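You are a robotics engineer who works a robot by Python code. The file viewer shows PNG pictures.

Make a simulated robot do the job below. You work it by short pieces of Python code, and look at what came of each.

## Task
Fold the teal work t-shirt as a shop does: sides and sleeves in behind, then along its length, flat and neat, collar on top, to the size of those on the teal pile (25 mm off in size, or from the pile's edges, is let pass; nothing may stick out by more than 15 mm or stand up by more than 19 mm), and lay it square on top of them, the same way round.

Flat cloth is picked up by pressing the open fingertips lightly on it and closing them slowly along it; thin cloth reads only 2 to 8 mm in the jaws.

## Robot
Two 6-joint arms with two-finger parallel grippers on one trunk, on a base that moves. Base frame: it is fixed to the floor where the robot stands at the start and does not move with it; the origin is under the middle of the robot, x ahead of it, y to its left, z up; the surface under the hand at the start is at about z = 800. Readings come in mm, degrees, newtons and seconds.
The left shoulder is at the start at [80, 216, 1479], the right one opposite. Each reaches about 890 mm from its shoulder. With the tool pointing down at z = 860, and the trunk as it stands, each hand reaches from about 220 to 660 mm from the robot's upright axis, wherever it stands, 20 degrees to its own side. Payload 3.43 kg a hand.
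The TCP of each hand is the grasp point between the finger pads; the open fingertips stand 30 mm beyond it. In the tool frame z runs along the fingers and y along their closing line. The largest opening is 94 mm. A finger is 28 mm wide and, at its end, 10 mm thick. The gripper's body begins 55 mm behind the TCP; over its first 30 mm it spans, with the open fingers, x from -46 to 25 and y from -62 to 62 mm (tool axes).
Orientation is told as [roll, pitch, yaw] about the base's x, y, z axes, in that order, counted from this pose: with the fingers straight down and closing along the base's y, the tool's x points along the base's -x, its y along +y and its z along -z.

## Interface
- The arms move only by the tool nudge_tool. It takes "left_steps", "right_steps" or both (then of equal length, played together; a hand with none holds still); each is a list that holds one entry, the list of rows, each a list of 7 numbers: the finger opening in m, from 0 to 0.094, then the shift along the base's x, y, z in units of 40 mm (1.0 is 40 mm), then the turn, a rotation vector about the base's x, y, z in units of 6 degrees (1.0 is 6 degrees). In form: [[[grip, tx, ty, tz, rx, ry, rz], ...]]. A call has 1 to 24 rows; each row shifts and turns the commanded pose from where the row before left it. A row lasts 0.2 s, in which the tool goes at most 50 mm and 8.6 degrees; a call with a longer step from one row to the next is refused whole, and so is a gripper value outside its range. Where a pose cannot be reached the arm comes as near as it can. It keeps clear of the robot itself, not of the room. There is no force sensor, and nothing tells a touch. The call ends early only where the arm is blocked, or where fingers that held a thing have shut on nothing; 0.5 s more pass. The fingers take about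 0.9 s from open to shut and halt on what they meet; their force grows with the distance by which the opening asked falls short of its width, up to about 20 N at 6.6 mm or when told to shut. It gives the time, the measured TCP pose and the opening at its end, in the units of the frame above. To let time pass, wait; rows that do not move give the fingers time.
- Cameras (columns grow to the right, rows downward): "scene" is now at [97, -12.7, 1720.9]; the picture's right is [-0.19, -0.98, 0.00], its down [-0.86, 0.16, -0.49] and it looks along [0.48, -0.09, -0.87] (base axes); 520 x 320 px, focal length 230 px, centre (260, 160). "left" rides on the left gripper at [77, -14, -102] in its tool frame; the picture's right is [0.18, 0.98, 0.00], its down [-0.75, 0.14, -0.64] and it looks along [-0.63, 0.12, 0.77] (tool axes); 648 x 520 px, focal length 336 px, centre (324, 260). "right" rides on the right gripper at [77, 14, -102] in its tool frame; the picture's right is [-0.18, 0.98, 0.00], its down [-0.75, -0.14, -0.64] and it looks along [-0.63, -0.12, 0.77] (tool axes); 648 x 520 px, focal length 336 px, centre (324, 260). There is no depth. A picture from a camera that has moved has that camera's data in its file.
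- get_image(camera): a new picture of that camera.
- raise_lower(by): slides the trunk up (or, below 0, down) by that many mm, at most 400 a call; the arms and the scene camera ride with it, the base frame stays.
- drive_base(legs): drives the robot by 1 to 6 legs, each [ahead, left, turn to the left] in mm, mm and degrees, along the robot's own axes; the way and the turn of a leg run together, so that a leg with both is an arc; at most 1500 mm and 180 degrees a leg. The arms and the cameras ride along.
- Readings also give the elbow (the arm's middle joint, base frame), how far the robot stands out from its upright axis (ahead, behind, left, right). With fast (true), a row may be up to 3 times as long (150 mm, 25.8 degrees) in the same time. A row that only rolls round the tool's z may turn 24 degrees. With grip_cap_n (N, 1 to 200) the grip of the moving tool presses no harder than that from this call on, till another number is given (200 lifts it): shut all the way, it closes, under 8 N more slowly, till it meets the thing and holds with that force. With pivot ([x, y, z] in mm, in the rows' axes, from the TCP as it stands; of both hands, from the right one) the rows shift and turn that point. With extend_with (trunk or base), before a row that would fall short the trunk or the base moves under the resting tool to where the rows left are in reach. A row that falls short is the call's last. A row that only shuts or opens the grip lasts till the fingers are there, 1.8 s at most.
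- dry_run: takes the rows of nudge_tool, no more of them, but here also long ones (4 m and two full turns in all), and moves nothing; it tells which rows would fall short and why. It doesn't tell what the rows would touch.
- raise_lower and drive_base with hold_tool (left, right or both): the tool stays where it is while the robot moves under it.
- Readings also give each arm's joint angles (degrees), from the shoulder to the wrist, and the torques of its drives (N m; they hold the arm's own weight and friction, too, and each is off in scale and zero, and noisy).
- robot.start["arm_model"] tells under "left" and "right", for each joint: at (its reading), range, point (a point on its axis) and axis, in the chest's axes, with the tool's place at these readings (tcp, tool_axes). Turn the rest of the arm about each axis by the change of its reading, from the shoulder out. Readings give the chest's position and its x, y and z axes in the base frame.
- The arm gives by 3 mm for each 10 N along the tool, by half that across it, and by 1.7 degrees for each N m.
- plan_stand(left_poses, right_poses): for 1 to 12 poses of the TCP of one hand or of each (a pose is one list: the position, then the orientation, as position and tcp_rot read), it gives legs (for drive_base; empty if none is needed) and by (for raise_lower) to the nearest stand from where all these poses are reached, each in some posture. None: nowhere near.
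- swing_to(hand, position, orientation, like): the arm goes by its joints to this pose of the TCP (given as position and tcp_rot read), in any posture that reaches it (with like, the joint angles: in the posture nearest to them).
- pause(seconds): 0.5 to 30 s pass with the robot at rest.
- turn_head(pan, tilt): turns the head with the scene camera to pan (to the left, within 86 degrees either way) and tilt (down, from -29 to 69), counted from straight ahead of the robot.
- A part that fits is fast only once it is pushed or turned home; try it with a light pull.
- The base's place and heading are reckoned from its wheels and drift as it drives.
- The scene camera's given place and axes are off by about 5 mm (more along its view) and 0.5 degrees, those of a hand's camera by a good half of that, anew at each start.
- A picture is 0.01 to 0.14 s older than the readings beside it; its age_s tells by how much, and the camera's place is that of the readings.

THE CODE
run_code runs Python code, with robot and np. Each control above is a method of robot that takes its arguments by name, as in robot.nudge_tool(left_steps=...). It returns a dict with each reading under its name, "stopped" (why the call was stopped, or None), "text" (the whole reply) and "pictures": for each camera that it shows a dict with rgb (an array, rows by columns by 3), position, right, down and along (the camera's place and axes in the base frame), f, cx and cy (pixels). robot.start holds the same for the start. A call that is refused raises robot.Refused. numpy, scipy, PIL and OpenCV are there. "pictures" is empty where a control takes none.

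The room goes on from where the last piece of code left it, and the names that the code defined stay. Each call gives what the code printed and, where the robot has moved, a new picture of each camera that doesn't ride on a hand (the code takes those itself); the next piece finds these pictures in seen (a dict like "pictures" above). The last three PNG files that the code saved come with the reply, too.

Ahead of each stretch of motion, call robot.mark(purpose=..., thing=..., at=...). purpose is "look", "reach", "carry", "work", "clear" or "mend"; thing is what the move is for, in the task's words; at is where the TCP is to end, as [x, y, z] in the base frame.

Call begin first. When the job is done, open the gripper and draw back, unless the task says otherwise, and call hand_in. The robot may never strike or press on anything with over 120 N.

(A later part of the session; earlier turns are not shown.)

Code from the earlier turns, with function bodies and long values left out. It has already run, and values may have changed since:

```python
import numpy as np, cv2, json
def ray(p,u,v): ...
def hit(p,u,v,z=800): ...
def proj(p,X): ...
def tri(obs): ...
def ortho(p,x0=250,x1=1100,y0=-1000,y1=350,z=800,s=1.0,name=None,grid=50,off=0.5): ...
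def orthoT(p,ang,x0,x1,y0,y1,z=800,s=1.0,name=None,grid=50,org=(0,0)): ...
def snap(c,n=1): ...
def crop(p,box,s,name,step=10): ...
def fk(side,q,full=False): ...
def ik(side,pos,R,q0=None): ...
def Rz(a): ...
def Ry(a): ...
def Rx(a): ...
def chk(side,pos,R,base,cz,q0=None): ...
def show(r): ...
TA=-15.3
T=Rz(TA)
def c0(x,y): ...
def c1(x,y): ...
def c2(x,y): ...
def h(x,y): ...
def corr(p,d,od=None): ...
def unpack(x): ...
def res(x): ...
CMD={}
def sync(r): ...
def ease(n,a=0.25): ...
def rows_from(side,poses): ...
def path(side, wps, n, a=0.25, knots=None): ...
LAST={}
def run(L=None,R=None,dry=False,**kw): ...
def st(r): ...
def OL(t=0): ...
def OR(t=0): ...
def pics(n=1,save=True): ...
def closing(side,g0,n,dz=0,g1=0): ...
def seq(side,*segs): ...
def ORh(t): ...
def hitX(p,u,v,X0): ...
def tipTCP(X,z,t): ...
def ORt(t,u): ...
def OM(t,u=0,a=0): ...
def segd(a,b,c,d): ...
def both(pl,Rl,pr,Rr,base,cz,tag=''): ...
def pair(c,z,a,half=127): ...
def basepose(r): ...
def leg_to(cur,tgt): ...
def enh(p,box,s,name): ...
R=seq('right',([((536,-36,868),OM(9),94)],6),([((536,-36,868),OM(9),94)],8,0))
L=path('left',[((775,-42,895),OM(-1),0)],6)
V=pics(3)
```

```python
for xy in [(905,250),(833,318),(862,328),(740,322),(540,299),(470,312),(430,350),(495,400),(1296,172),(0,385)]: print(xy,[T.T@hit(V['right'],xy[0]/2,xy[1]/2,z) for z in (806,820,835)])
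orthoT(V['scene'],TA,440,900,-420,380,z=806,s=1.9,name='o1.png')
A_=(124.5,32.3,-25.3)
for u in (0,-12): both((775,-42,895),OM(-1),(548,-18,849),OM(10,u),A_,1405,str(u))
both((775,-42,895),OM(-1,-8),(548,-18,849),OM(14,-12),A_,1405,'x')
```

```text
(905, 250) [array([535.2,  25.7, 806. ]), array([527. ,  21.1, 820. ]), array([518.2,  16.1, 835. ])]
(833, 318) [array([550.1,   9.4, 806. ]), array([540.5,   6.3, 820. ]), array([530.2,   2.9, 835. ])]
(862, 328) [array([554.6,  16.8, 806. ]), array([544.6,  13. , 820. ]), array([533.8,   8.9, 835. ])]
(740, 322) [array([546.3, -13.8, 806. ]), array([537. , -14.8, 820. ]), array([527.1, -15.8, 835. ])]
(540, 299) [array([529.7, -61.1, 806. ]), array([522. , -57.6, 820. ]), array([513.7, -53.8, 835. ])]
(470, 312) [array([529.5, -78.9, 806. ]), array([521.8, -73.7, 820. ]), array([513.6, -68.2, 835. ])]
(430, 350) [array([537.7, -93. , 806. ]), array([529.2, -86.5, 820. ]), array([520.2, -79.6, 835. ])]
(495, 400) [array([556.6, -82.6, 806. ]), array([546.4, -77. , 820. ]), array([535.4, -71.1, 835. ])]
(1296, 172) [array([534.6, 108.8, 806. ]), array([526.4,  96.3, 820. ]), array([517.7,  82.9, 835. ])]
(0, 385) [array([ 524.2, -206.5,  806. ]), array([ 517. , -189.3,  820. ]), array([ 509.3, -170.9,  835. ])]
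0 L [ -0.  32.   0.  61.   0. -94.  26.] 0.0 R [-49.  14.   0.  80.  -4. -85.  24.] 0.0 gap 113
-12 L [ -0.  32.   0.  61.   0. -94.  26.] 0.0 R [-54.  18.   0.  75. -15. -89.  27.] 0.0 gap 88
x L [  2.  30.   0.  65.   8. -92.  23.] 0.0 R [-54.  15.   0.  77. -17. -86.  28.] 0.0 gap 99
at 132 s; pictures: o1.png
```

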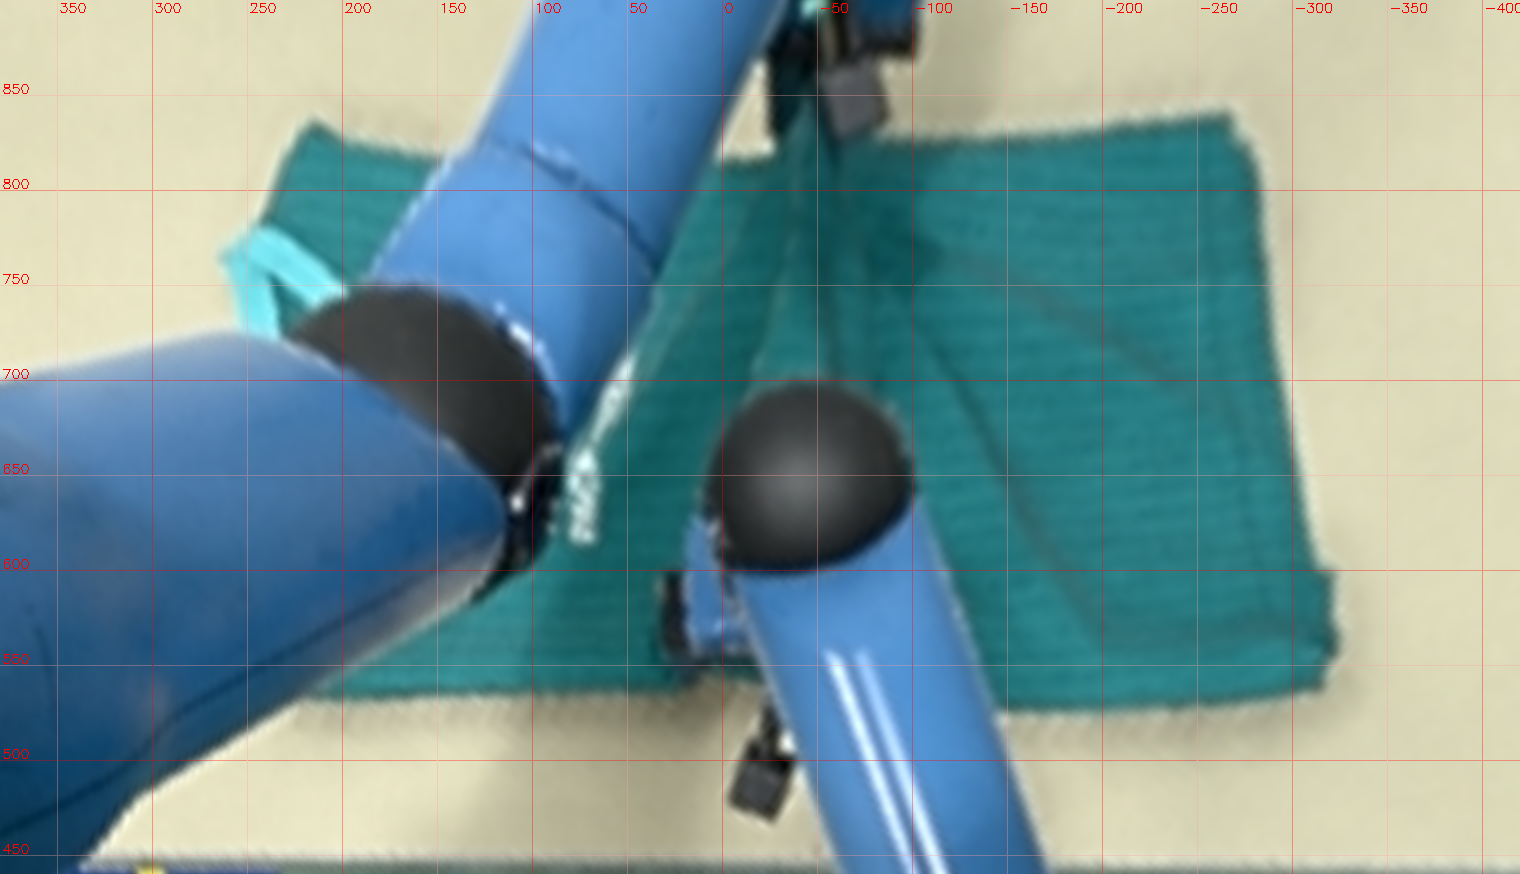

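```python
R=seq('right',([((546,-17,866),OM(11),94)],3),([((549,-17,841),OM(11),94)],4),([((549,-39,840),OM(11),50)],6,0))
d=run(None,R,dry=True)
if 'every row' in d['text']:
    r=run(None,R)
    V=pics(3)
    orthoT(V['scene'],TA,440,900,-420,380,z=806,s=1.9,name='o1.png')
```

```text
every row is in reach
left [776.7 -42.  895. ] err [ 1.7 -0.   0. ] rot err [-0.2  0.4  0.1] open 10.1 tq [-0.95, 14.95, -1.32, 4.47, -0.1, -0.01, 0.06]
right [549.4 -39.6 839.5] err [ 0.4 -0.6 -0.5] rot err [ 0.2  0.  -0.2] open 47.7 tq [0.55, 12.48, 0.35, 7.84, -0.06, 0.17, 0.01]
t 134.7 chest [ 124.6   32.2 1405.2]
at 135 s; pictures: scene, l.png, r.png, o1.png
```

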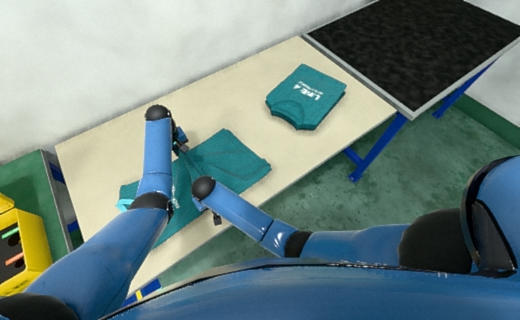

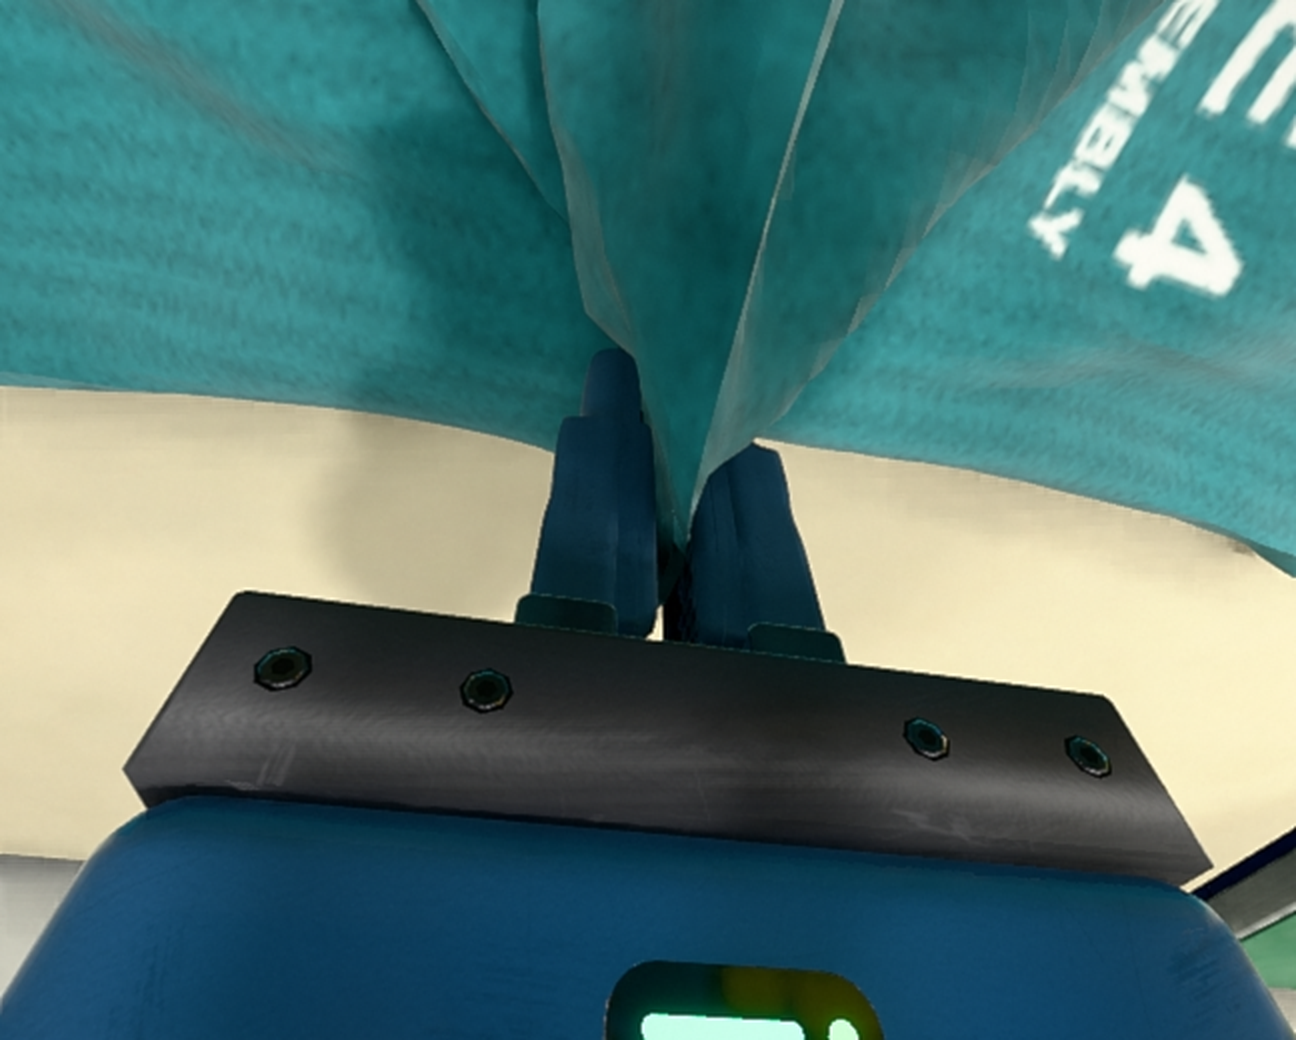

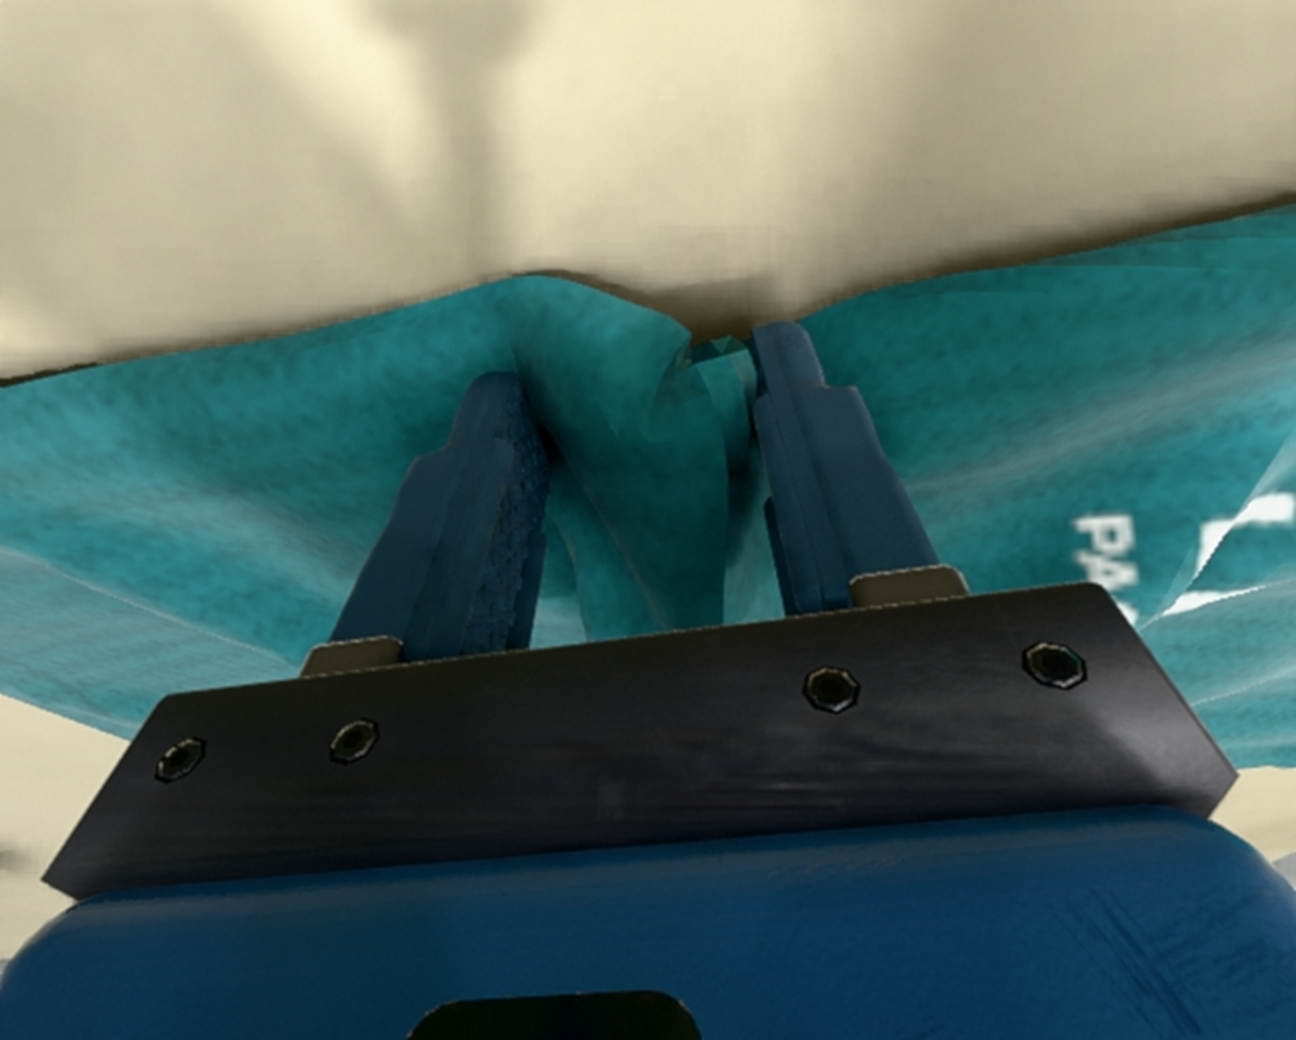

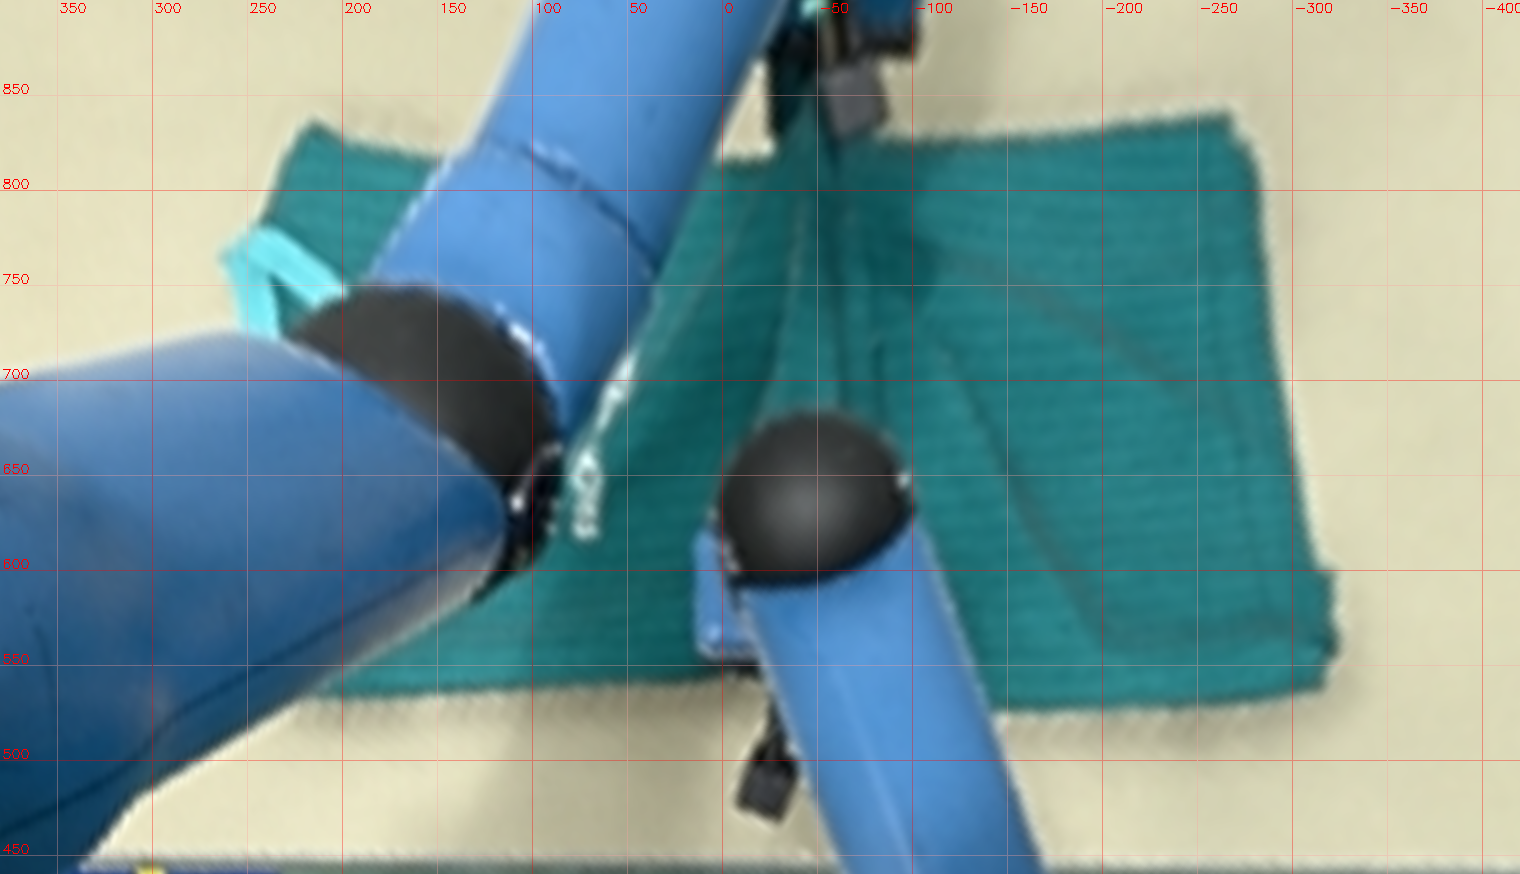

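```python
enh(V['right'],(220,110,440,330),5,'b.png')
R=seq('right',([((552,-40,838),OM(10),0)],6,0))
r=run(None,R)
V=pics(3,save=False)
enh(V['right'],(200,100,460,330),5,'a.png')
orthoT(V['scene'],TA,440,900,-420,380,z=806,s=1.9,name='o1.png')
```

```text
left [776.5 -42.  895.2] err [1.5 0.  0.2] rot err [-0.2  0.4  0.1] open 10.1 tq [-0.65, 14.74, -1.21, 4.97, -0.08, -0.03, -0.03]
right [552.2 -40.8 839. ] err [ 0.2 -0.8  1. ] rot err [-0.  -0.  -0.1] open 8.1 tq [0.24, 12.69, 0.38, 6.59, -0.04, 0.33, 0.04]
t 137.0 chest [ 124.3   32.2 1405.2]
at 137 s; pictures: scene, b.png, a.png, o1.png
```

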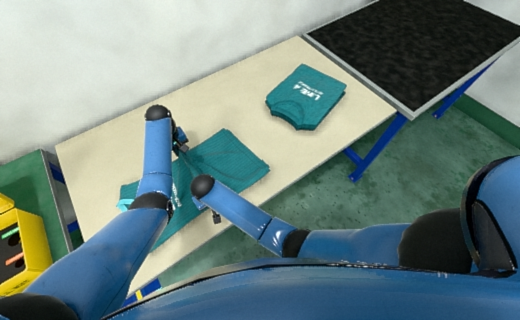

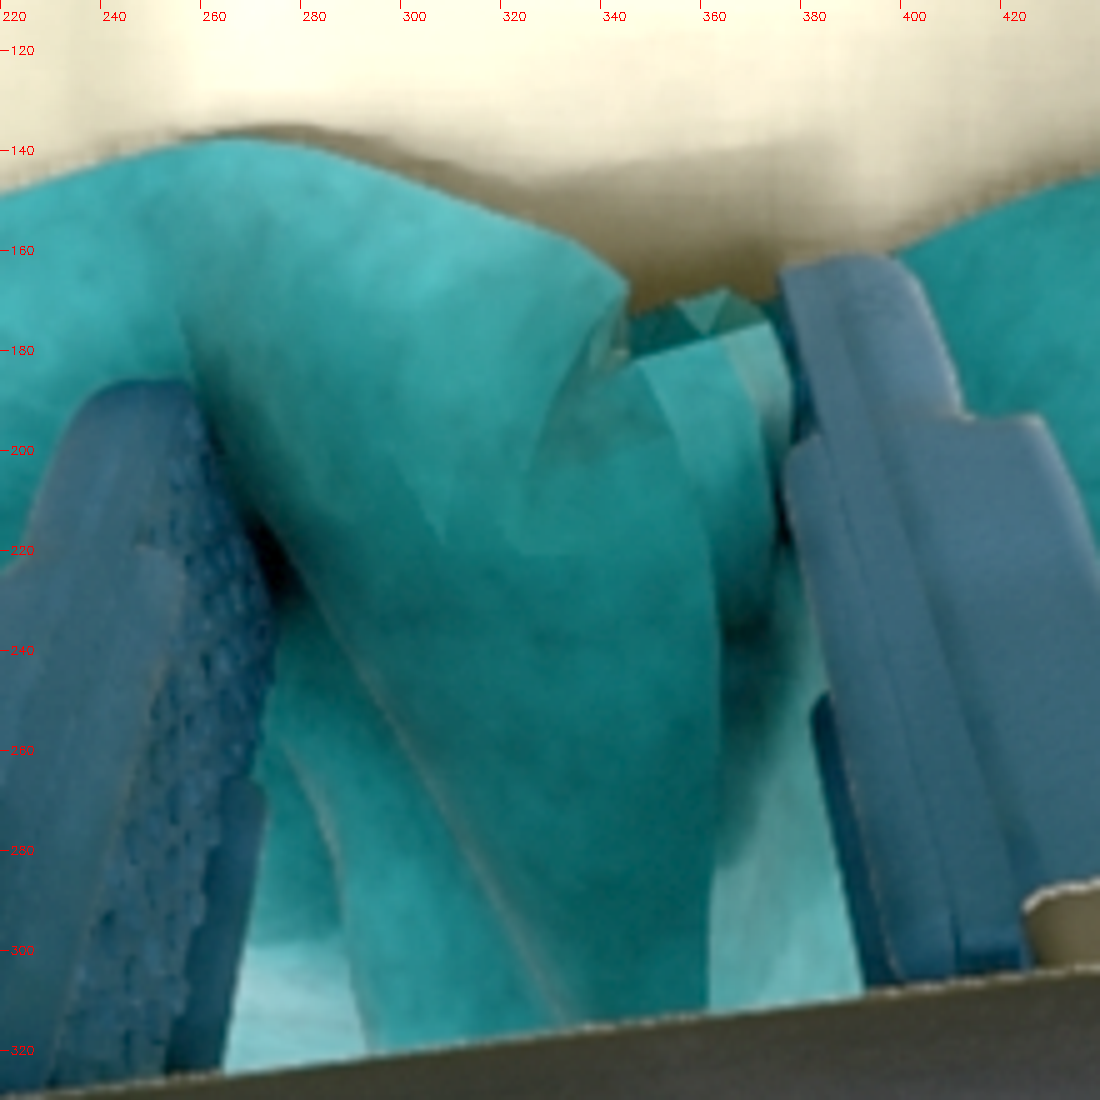

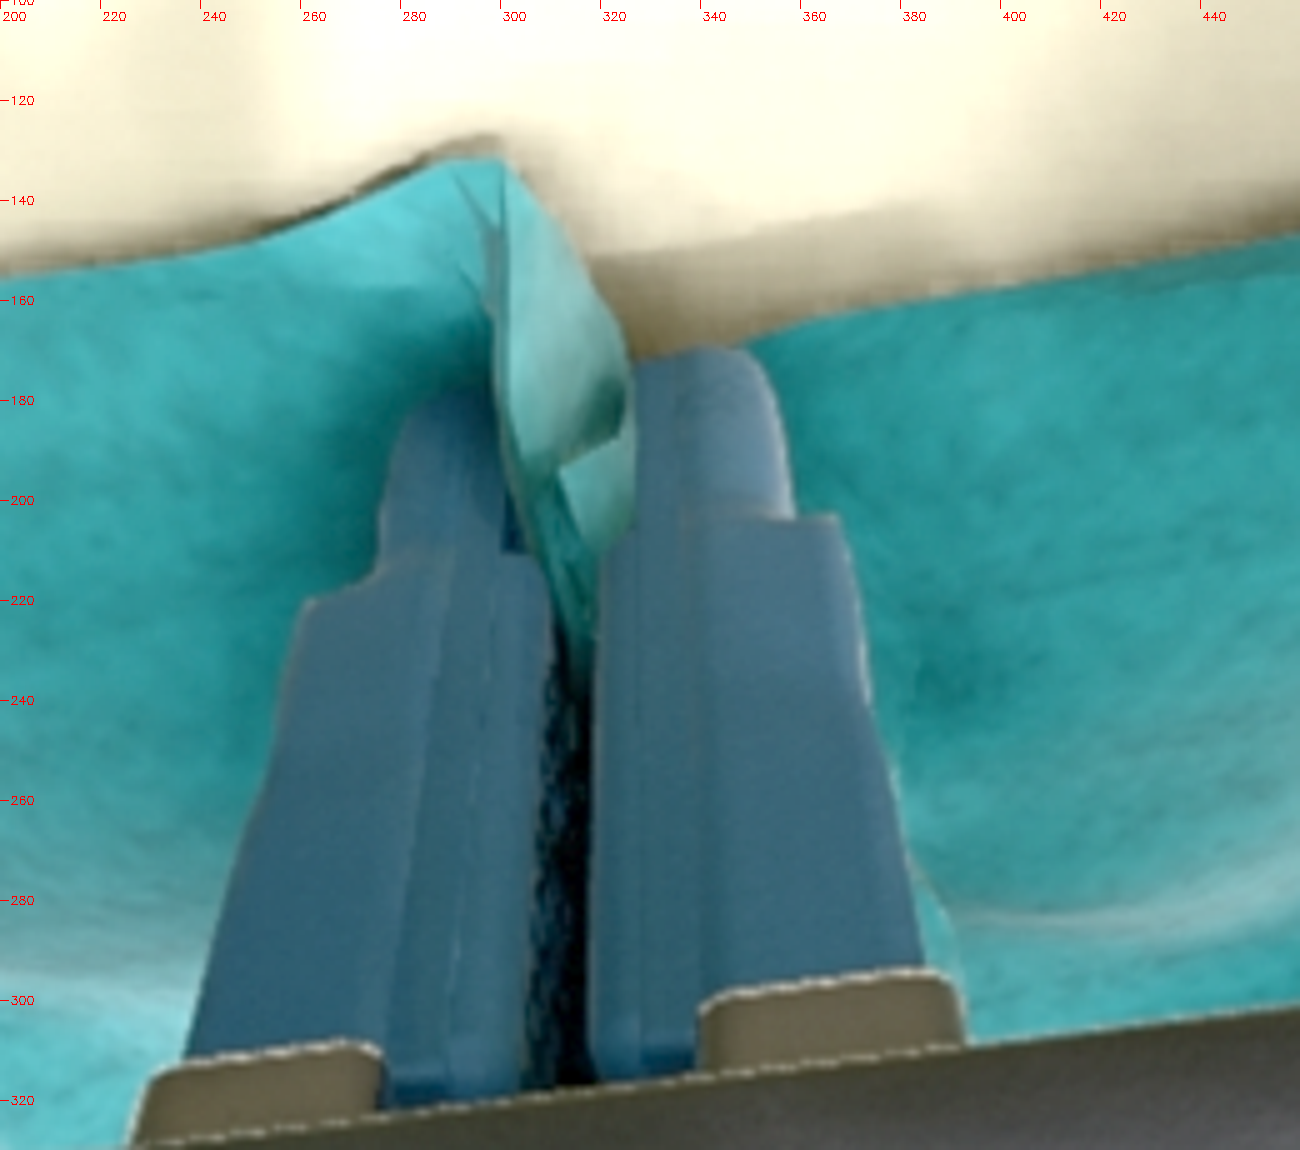

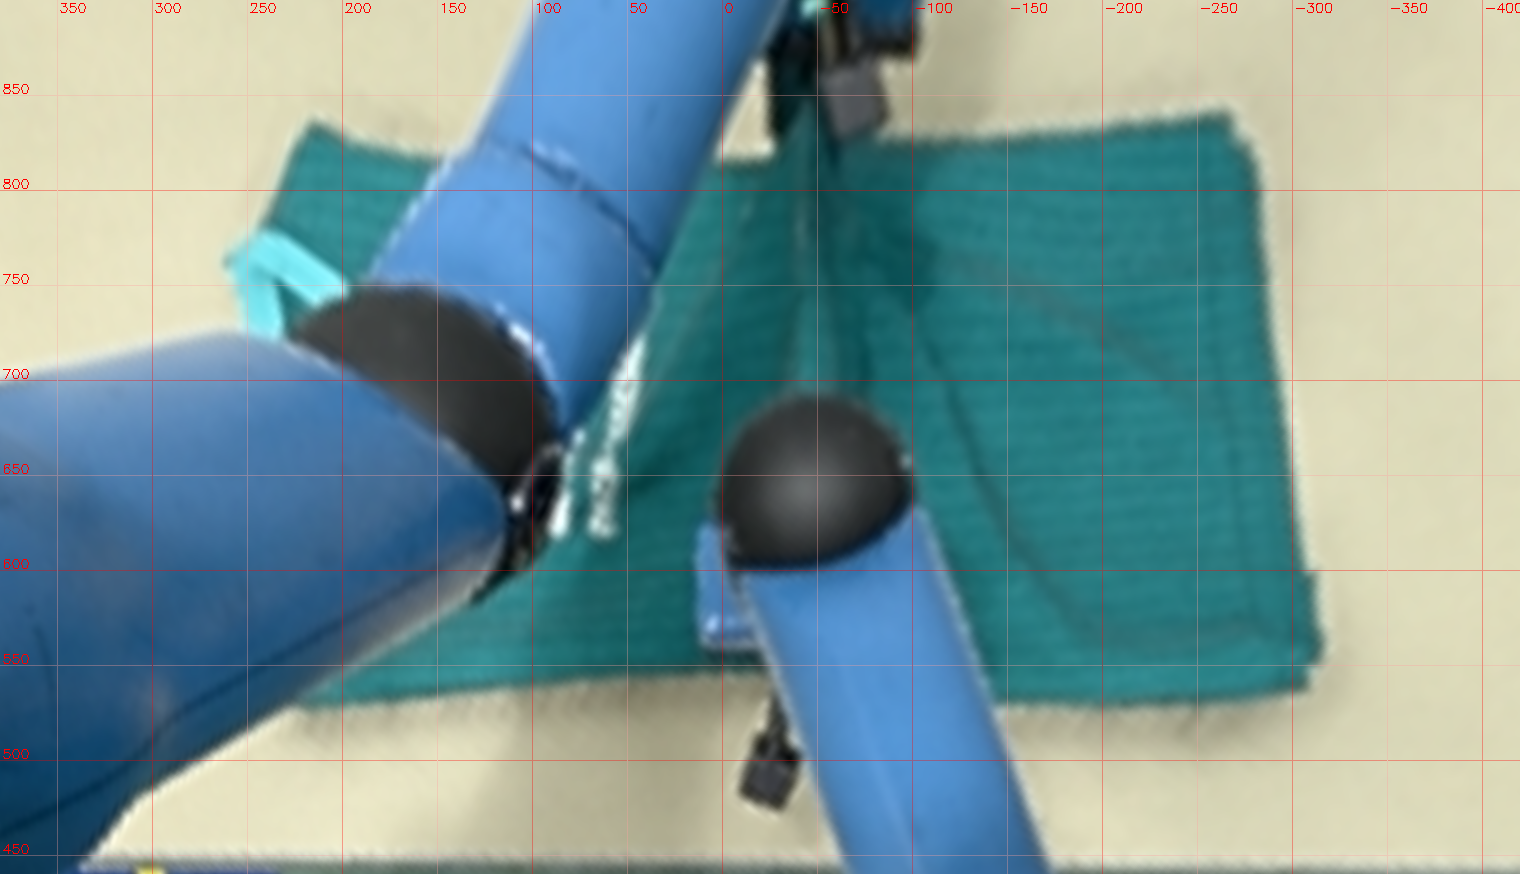

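```python
P=pics(1,True)
print(CMD)
from PIL import Image
Image.fromarray(P['scene']['rgb']).resize((1040,640),Image.LANCZOS).save('s.png')
import inspect
```

```text
{'left': [array([ 736.4, -245. ,  895. ]), array([[-1. ,  0.3, -0. ],
       [ 0.3,  1. ,  0. ],
       [ 0. ,  0. , -1. ]]), np.float64(0.0)], 'right': [array([ 521.9, -184.2,  838. ]), array([[-0.9,  0.3,  0.2],
       [ 0.3,  1. , -0. ],
       [-0.2,  0. , -1. ]]), np.float64(0.0)]}
at 137 s; pictures: l.png, r.png, s.png
```

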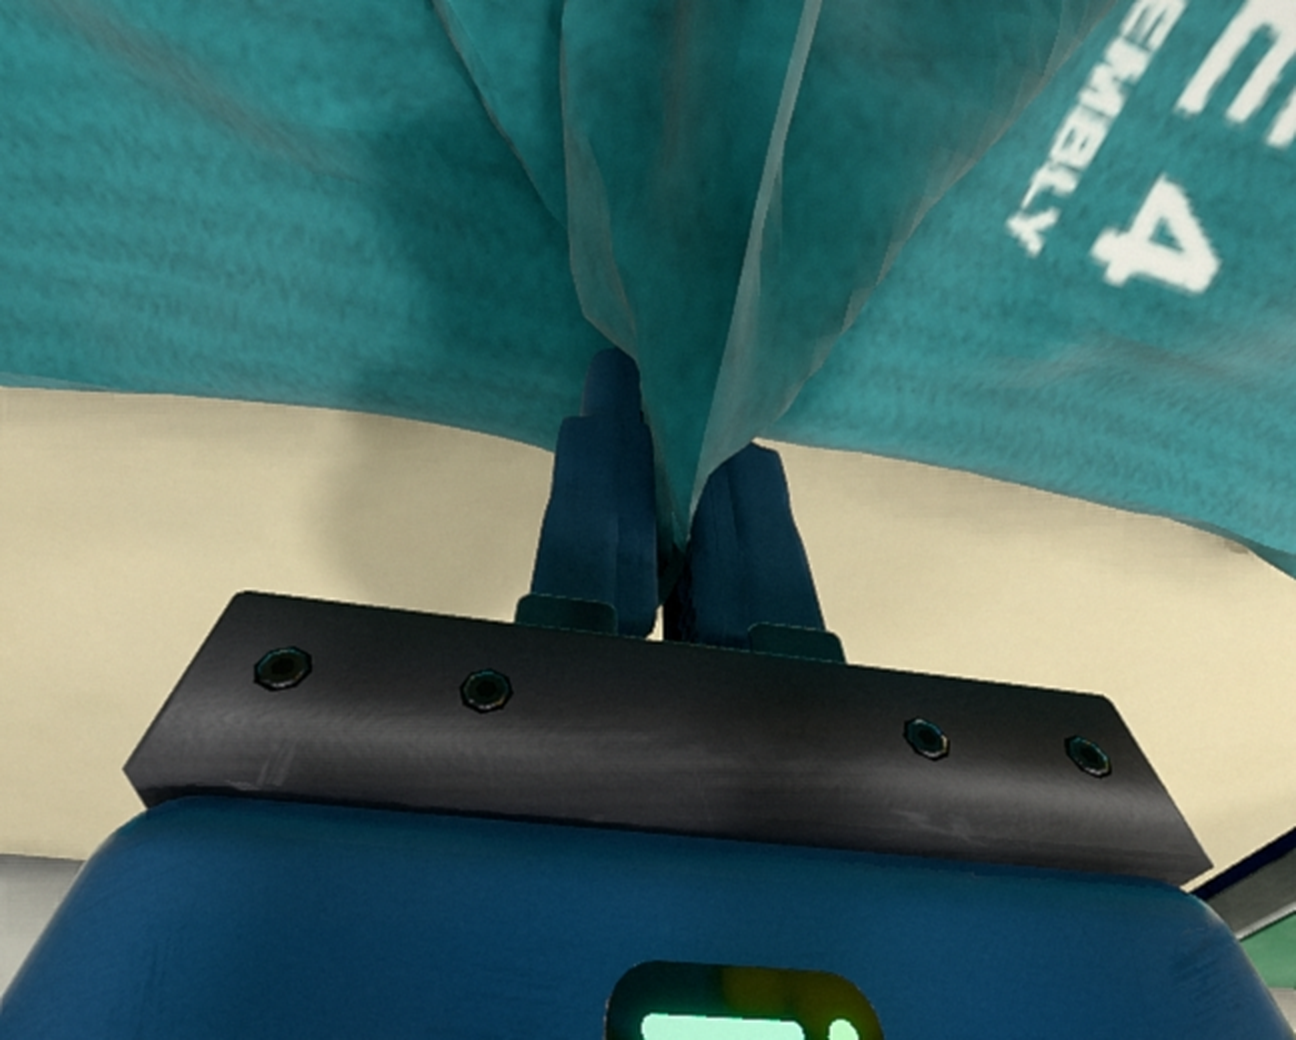

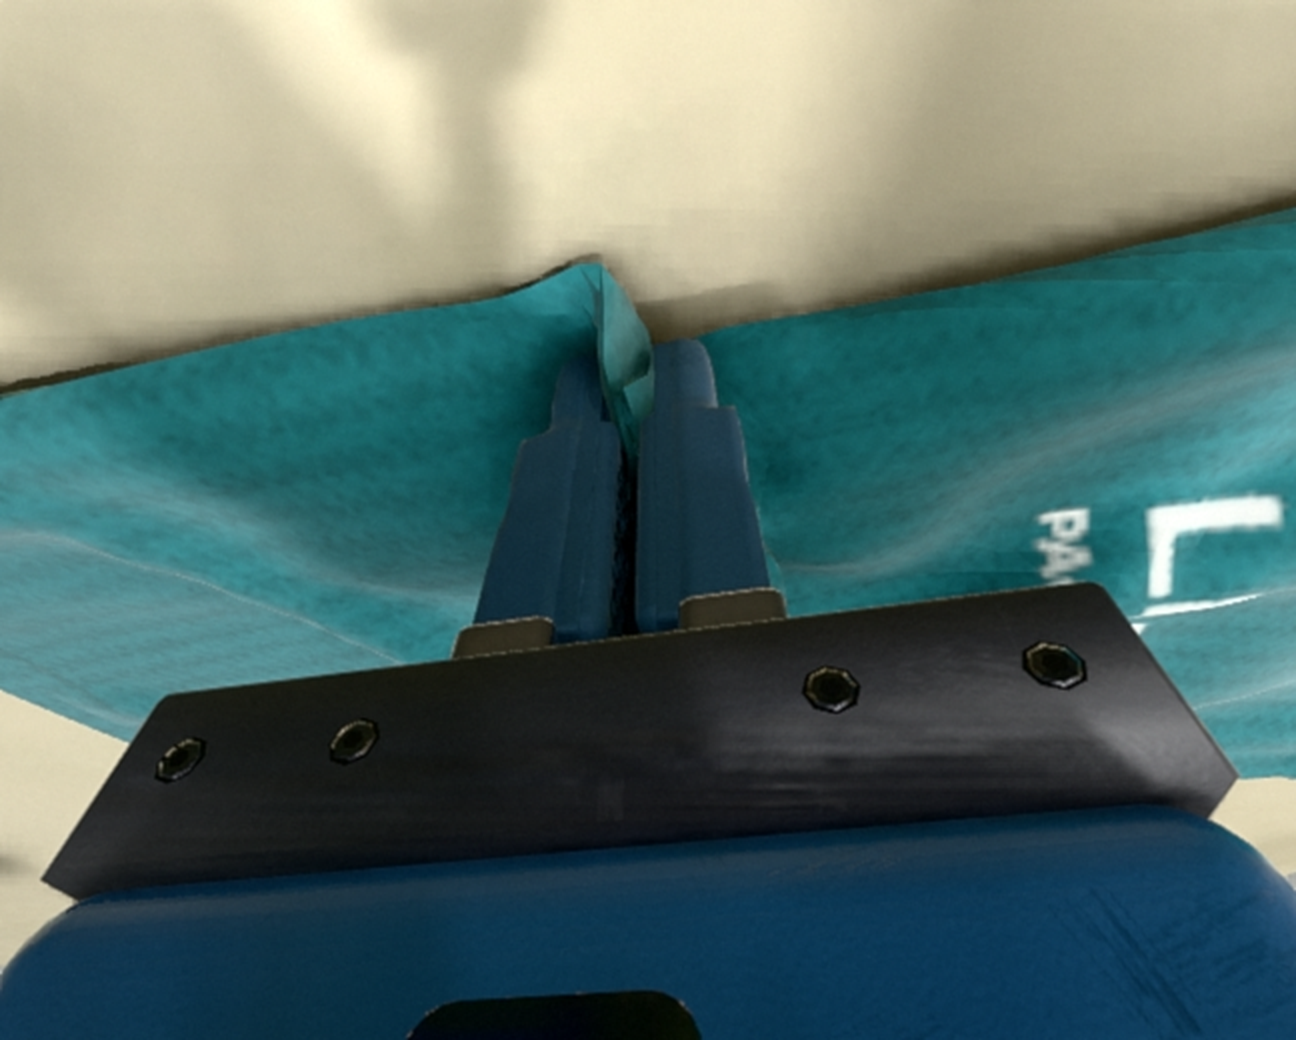

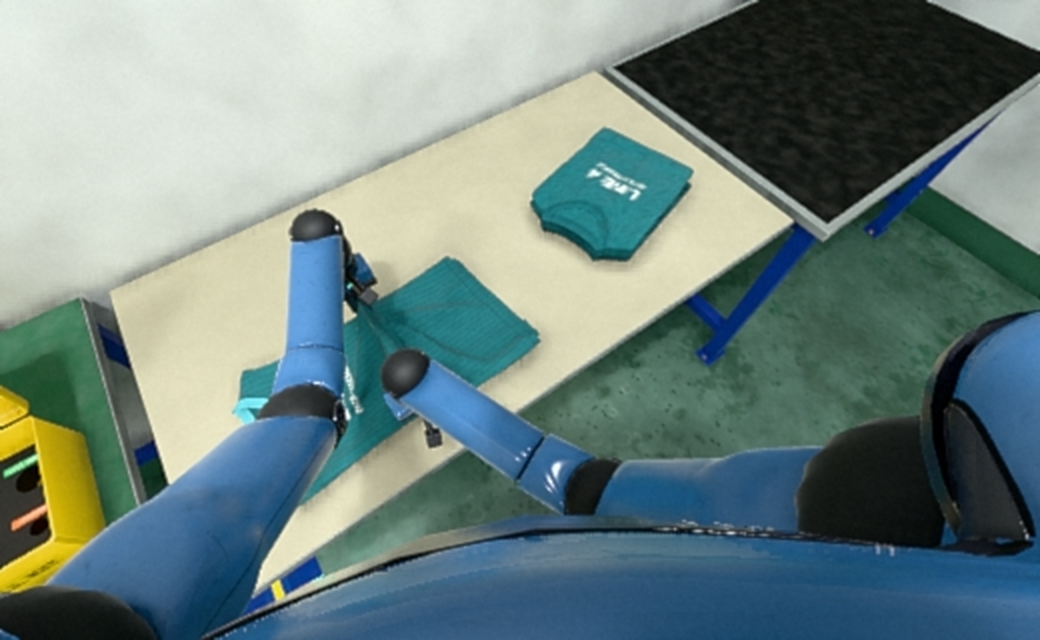

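```python
base=(124.5,32.3,-25.3)
for zl,zr,tl,tr in ((895,839,-1,10),(940,955,0,11),(1000,1018,2,13),(1030,1048,4,14),(1060,1078,8,16)):
    both((779,-42,zl),OM(tl),(548,-42,zr),OM(tr),base,1405,str(zl))
r=LAST['r'];print(r['text'])
```

```text
895 L [ -0.  33.   0.  60.   0. -94.  26.] 0.0 R [-46.  13.   0.  80.  -4. -84.  21.] 0.0 gap 138
940 L [  -0.   32.    0.   69.   -0. -101.   26.] 0.0 R [ -46.   15.    0.   99.   -4. -103.   20.] 0.0 gap 114
1000 L [  -1.   33.    0.   79.   -1. -110.   26.] 0.0 R [ -47.   17.    0.  107.   -5. -112.   19.] 0.0 gap 110
1030 L [  -1.   34.    0.   83.   -2. -113.   25.] 0.0 R [ -47.   19.    0.  110.   -6. -115.   18.] 3.3 gap 108
1060 L [  -2.   33.    0.   89.   -4. -115.   25.] 1.4 R [ -47.   19.    0.  114.   -7. -115.   18.] 13.4 gap 104
time: 137.0
left_position: [737.9, -245.4, 895.2]
left_tcp_rot: [-0.3, 1.3, -15.2]
left_opening: 10.1
left_joint angles: [-0.1, 32.5, 0.0, 60.6, 0.9, -94.2, 25.6]
left_joint torques: [-0.65, 14.74, -1.21, 4.97, -0.08, -0.03, -0.03]
left_elbow: [501.0, -37.0, 1120.0]
right_position: [521.9, -185.1, 839.0]
right_tcp_rot: [0.0, -10.0, -15.4]
right_opening: 8.1
right_joint angles: [-46.0, 13.7, 0.0, 79.2, -3.6, -83.6, 20.9]
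right_joint torques: [0.24, 12.69, 0.38, 6.59, -0.04, 0.33, 0.04]
right_elbow: [170.0, -206.0, 1062.0]
right joints allow a turn about the tool's z of: [150.0, -190.0]
trunk travel left (down, up): [-737.0, 103.0]
robot x, y, heading: [132.2, -3.2, -40.6]
stands out: [670.0, 390.0, 340.0, 380.0]
chest position: [128.4, -1.7, 1405.2]
chest axes: [[0.7595, -0.6505, 0.0], [0.6505, 0.7595, 0.0001], [-0.0001, 0.0, 1.0]]
head pan, tilt: [-10.7, 60.5]
at 137 s; pictures: none, as the robot has not moved
```

```python
robot.mark(purpose='work',thing='teal work t-shirt (lift at mid-length to fold it along its length)',at=(T@np.array([548,-42,975.])).tolist())
L=path('left',[((779,-42,960),OM(1),0)],10)
R=path('right',[((548,-42,975),OM(12),0)],10)
run(L,R,dry=True)
r=run(L,R)
P=pics(1,True)
Image.fromarray(P['scene']['rgb']).resize((1040,640),Image.LANCZOS).save('s.png')
```

```text
every row is in reach
left [780.4 -42.2 960.4] err [ 1.4 -0.2  0.4] rot err [-0.1  0.1  0.1] open 10.1 tq [-0.49, 14.92, -0.9, 4.7, -0.13, -0.17, -0.02]
right [548.3 -42.8 974.6] err [ 0.3 -0.8 -0.4] rot err [ 0.1  0.1 -0.1] open 8.1 tq [0.73, 14.1, 0.33, 7.41, -0.03, 0.25, 0.01]
t 139.6 chest [ 124.9   32.2 1405.2]
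at 140 s; pictures: scene, l.png, r.png, s.png
```

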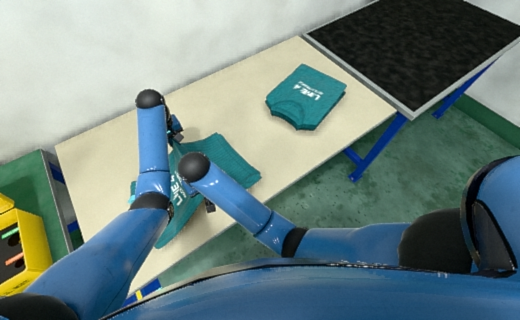

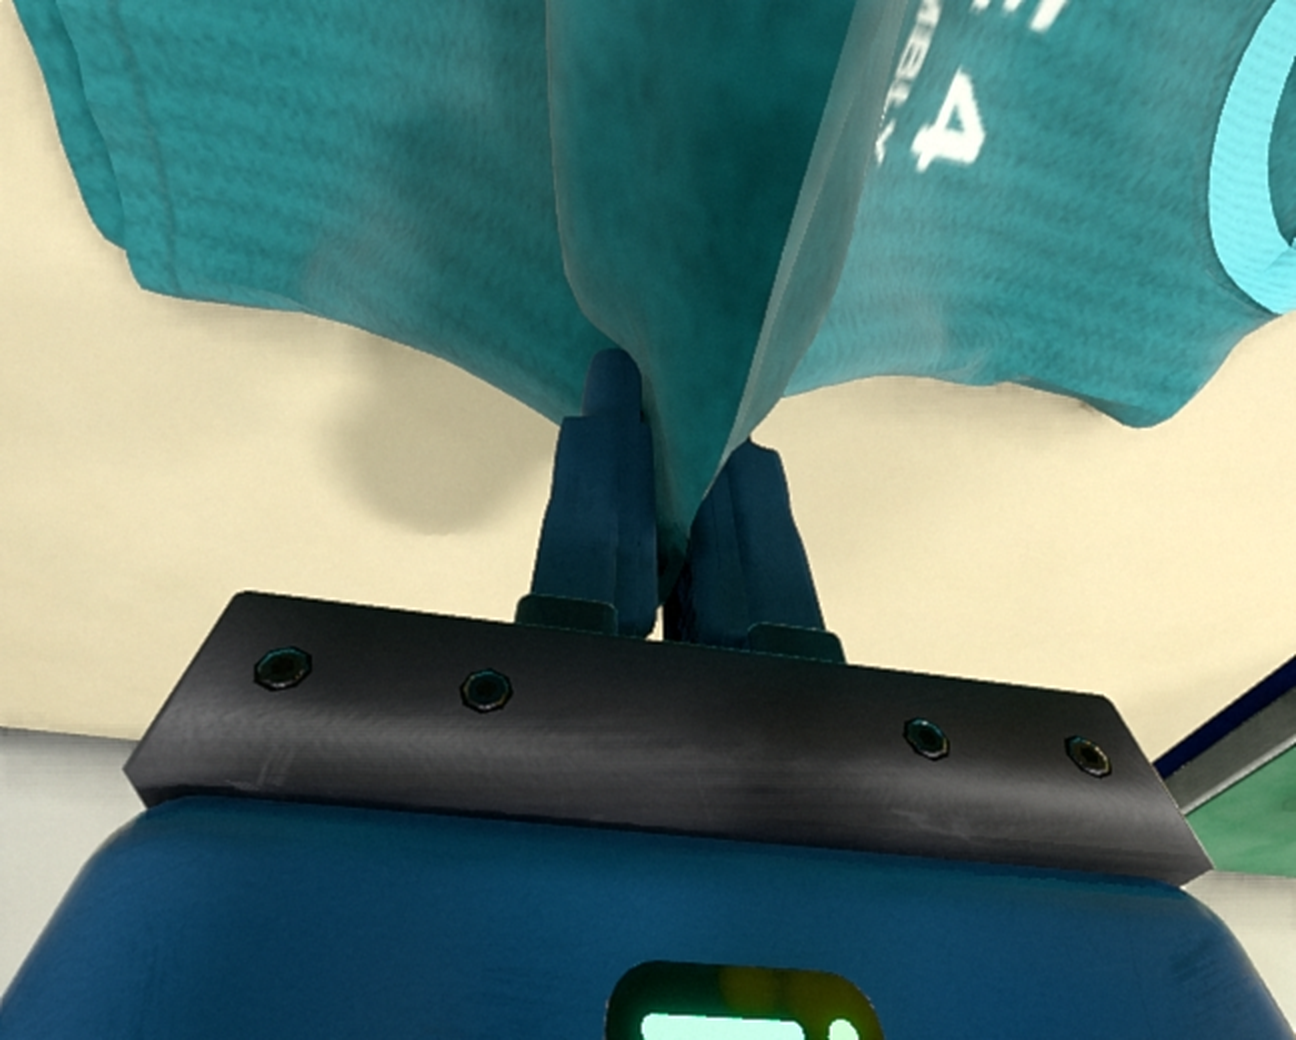

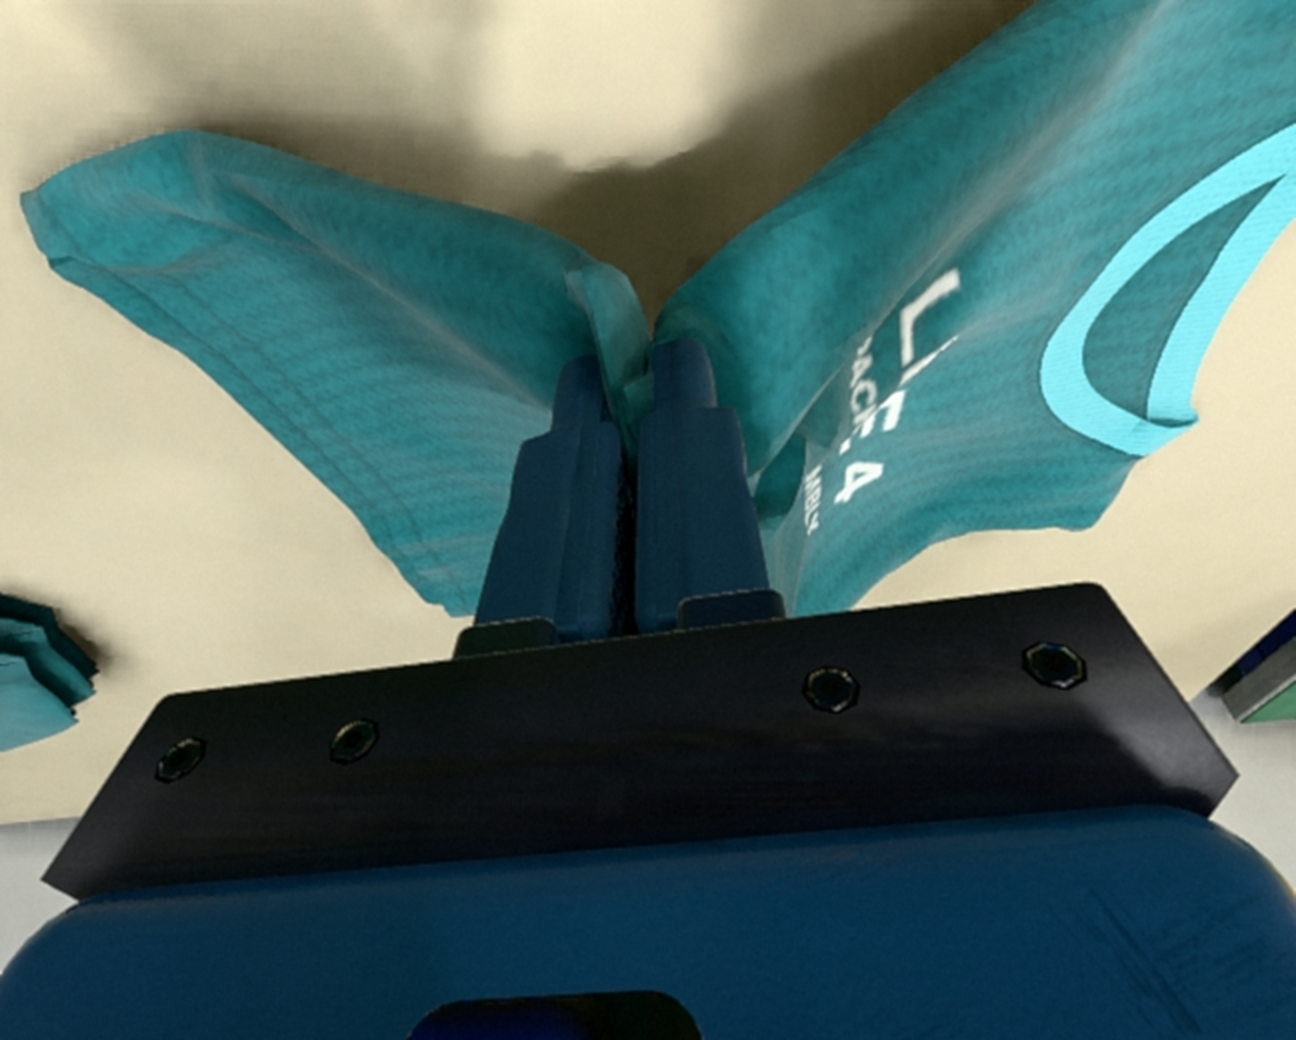

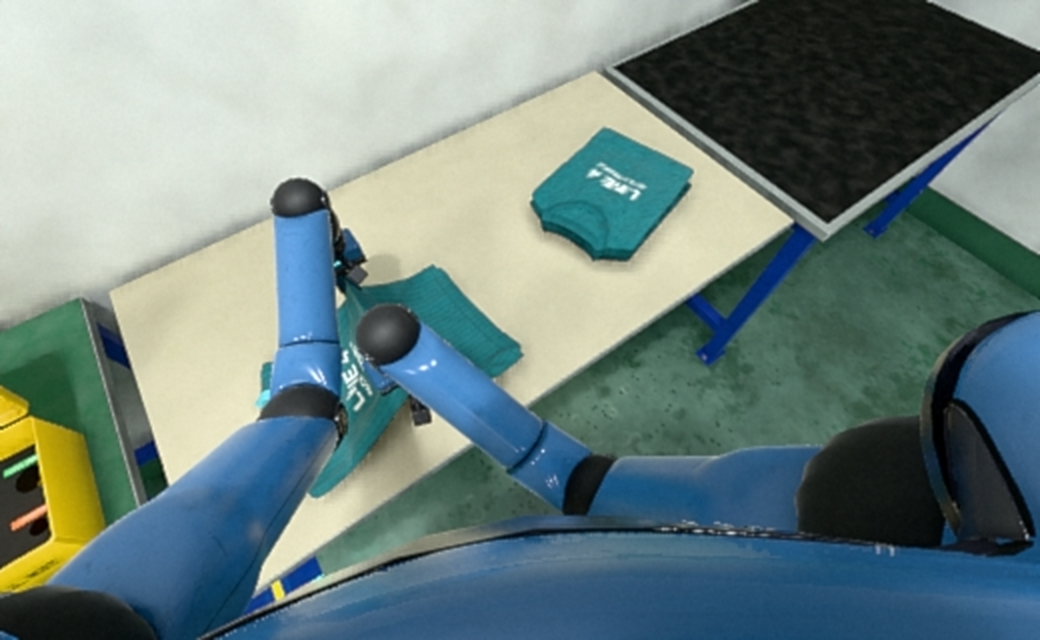

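```python
robot.mark(purpose='work',thing='teal work t-shirt (lift at mid-length to fold it along its length)',at=(T@np.array([548,-42,1075.])).tolist())
r=robot.raise_lower(by=100);LAST['r']=r
sync(r)
for s in CMD: CMD[s][2]=0.
st(r)
P=pics(1,True)
Image.fromarray(P['scene']['rgb']).resize((1040,640),Image.LANCZOS).save('s.png')
```

```text
left [ 780.2  -41.5 1059.3] err [0. 0. 0.] rot err [0. 0. 0.] open 10.1 tq [-0.99, 15.59, -0.97, 5.05, -0.2, -0.19, 0.0]
right [ 548.   -42.5 1073.5] err [0. 0. 0.] rot err [0. 0. 0.] open 8.1 tq [0.52, 14.14, 0.4, 8.05, 0.0, 0.17, -0.02]
t 141.5 chest [ 124.9   32.2 1504.8]
at 143 s; pictures: scene, l.png, r.png, s.png
```

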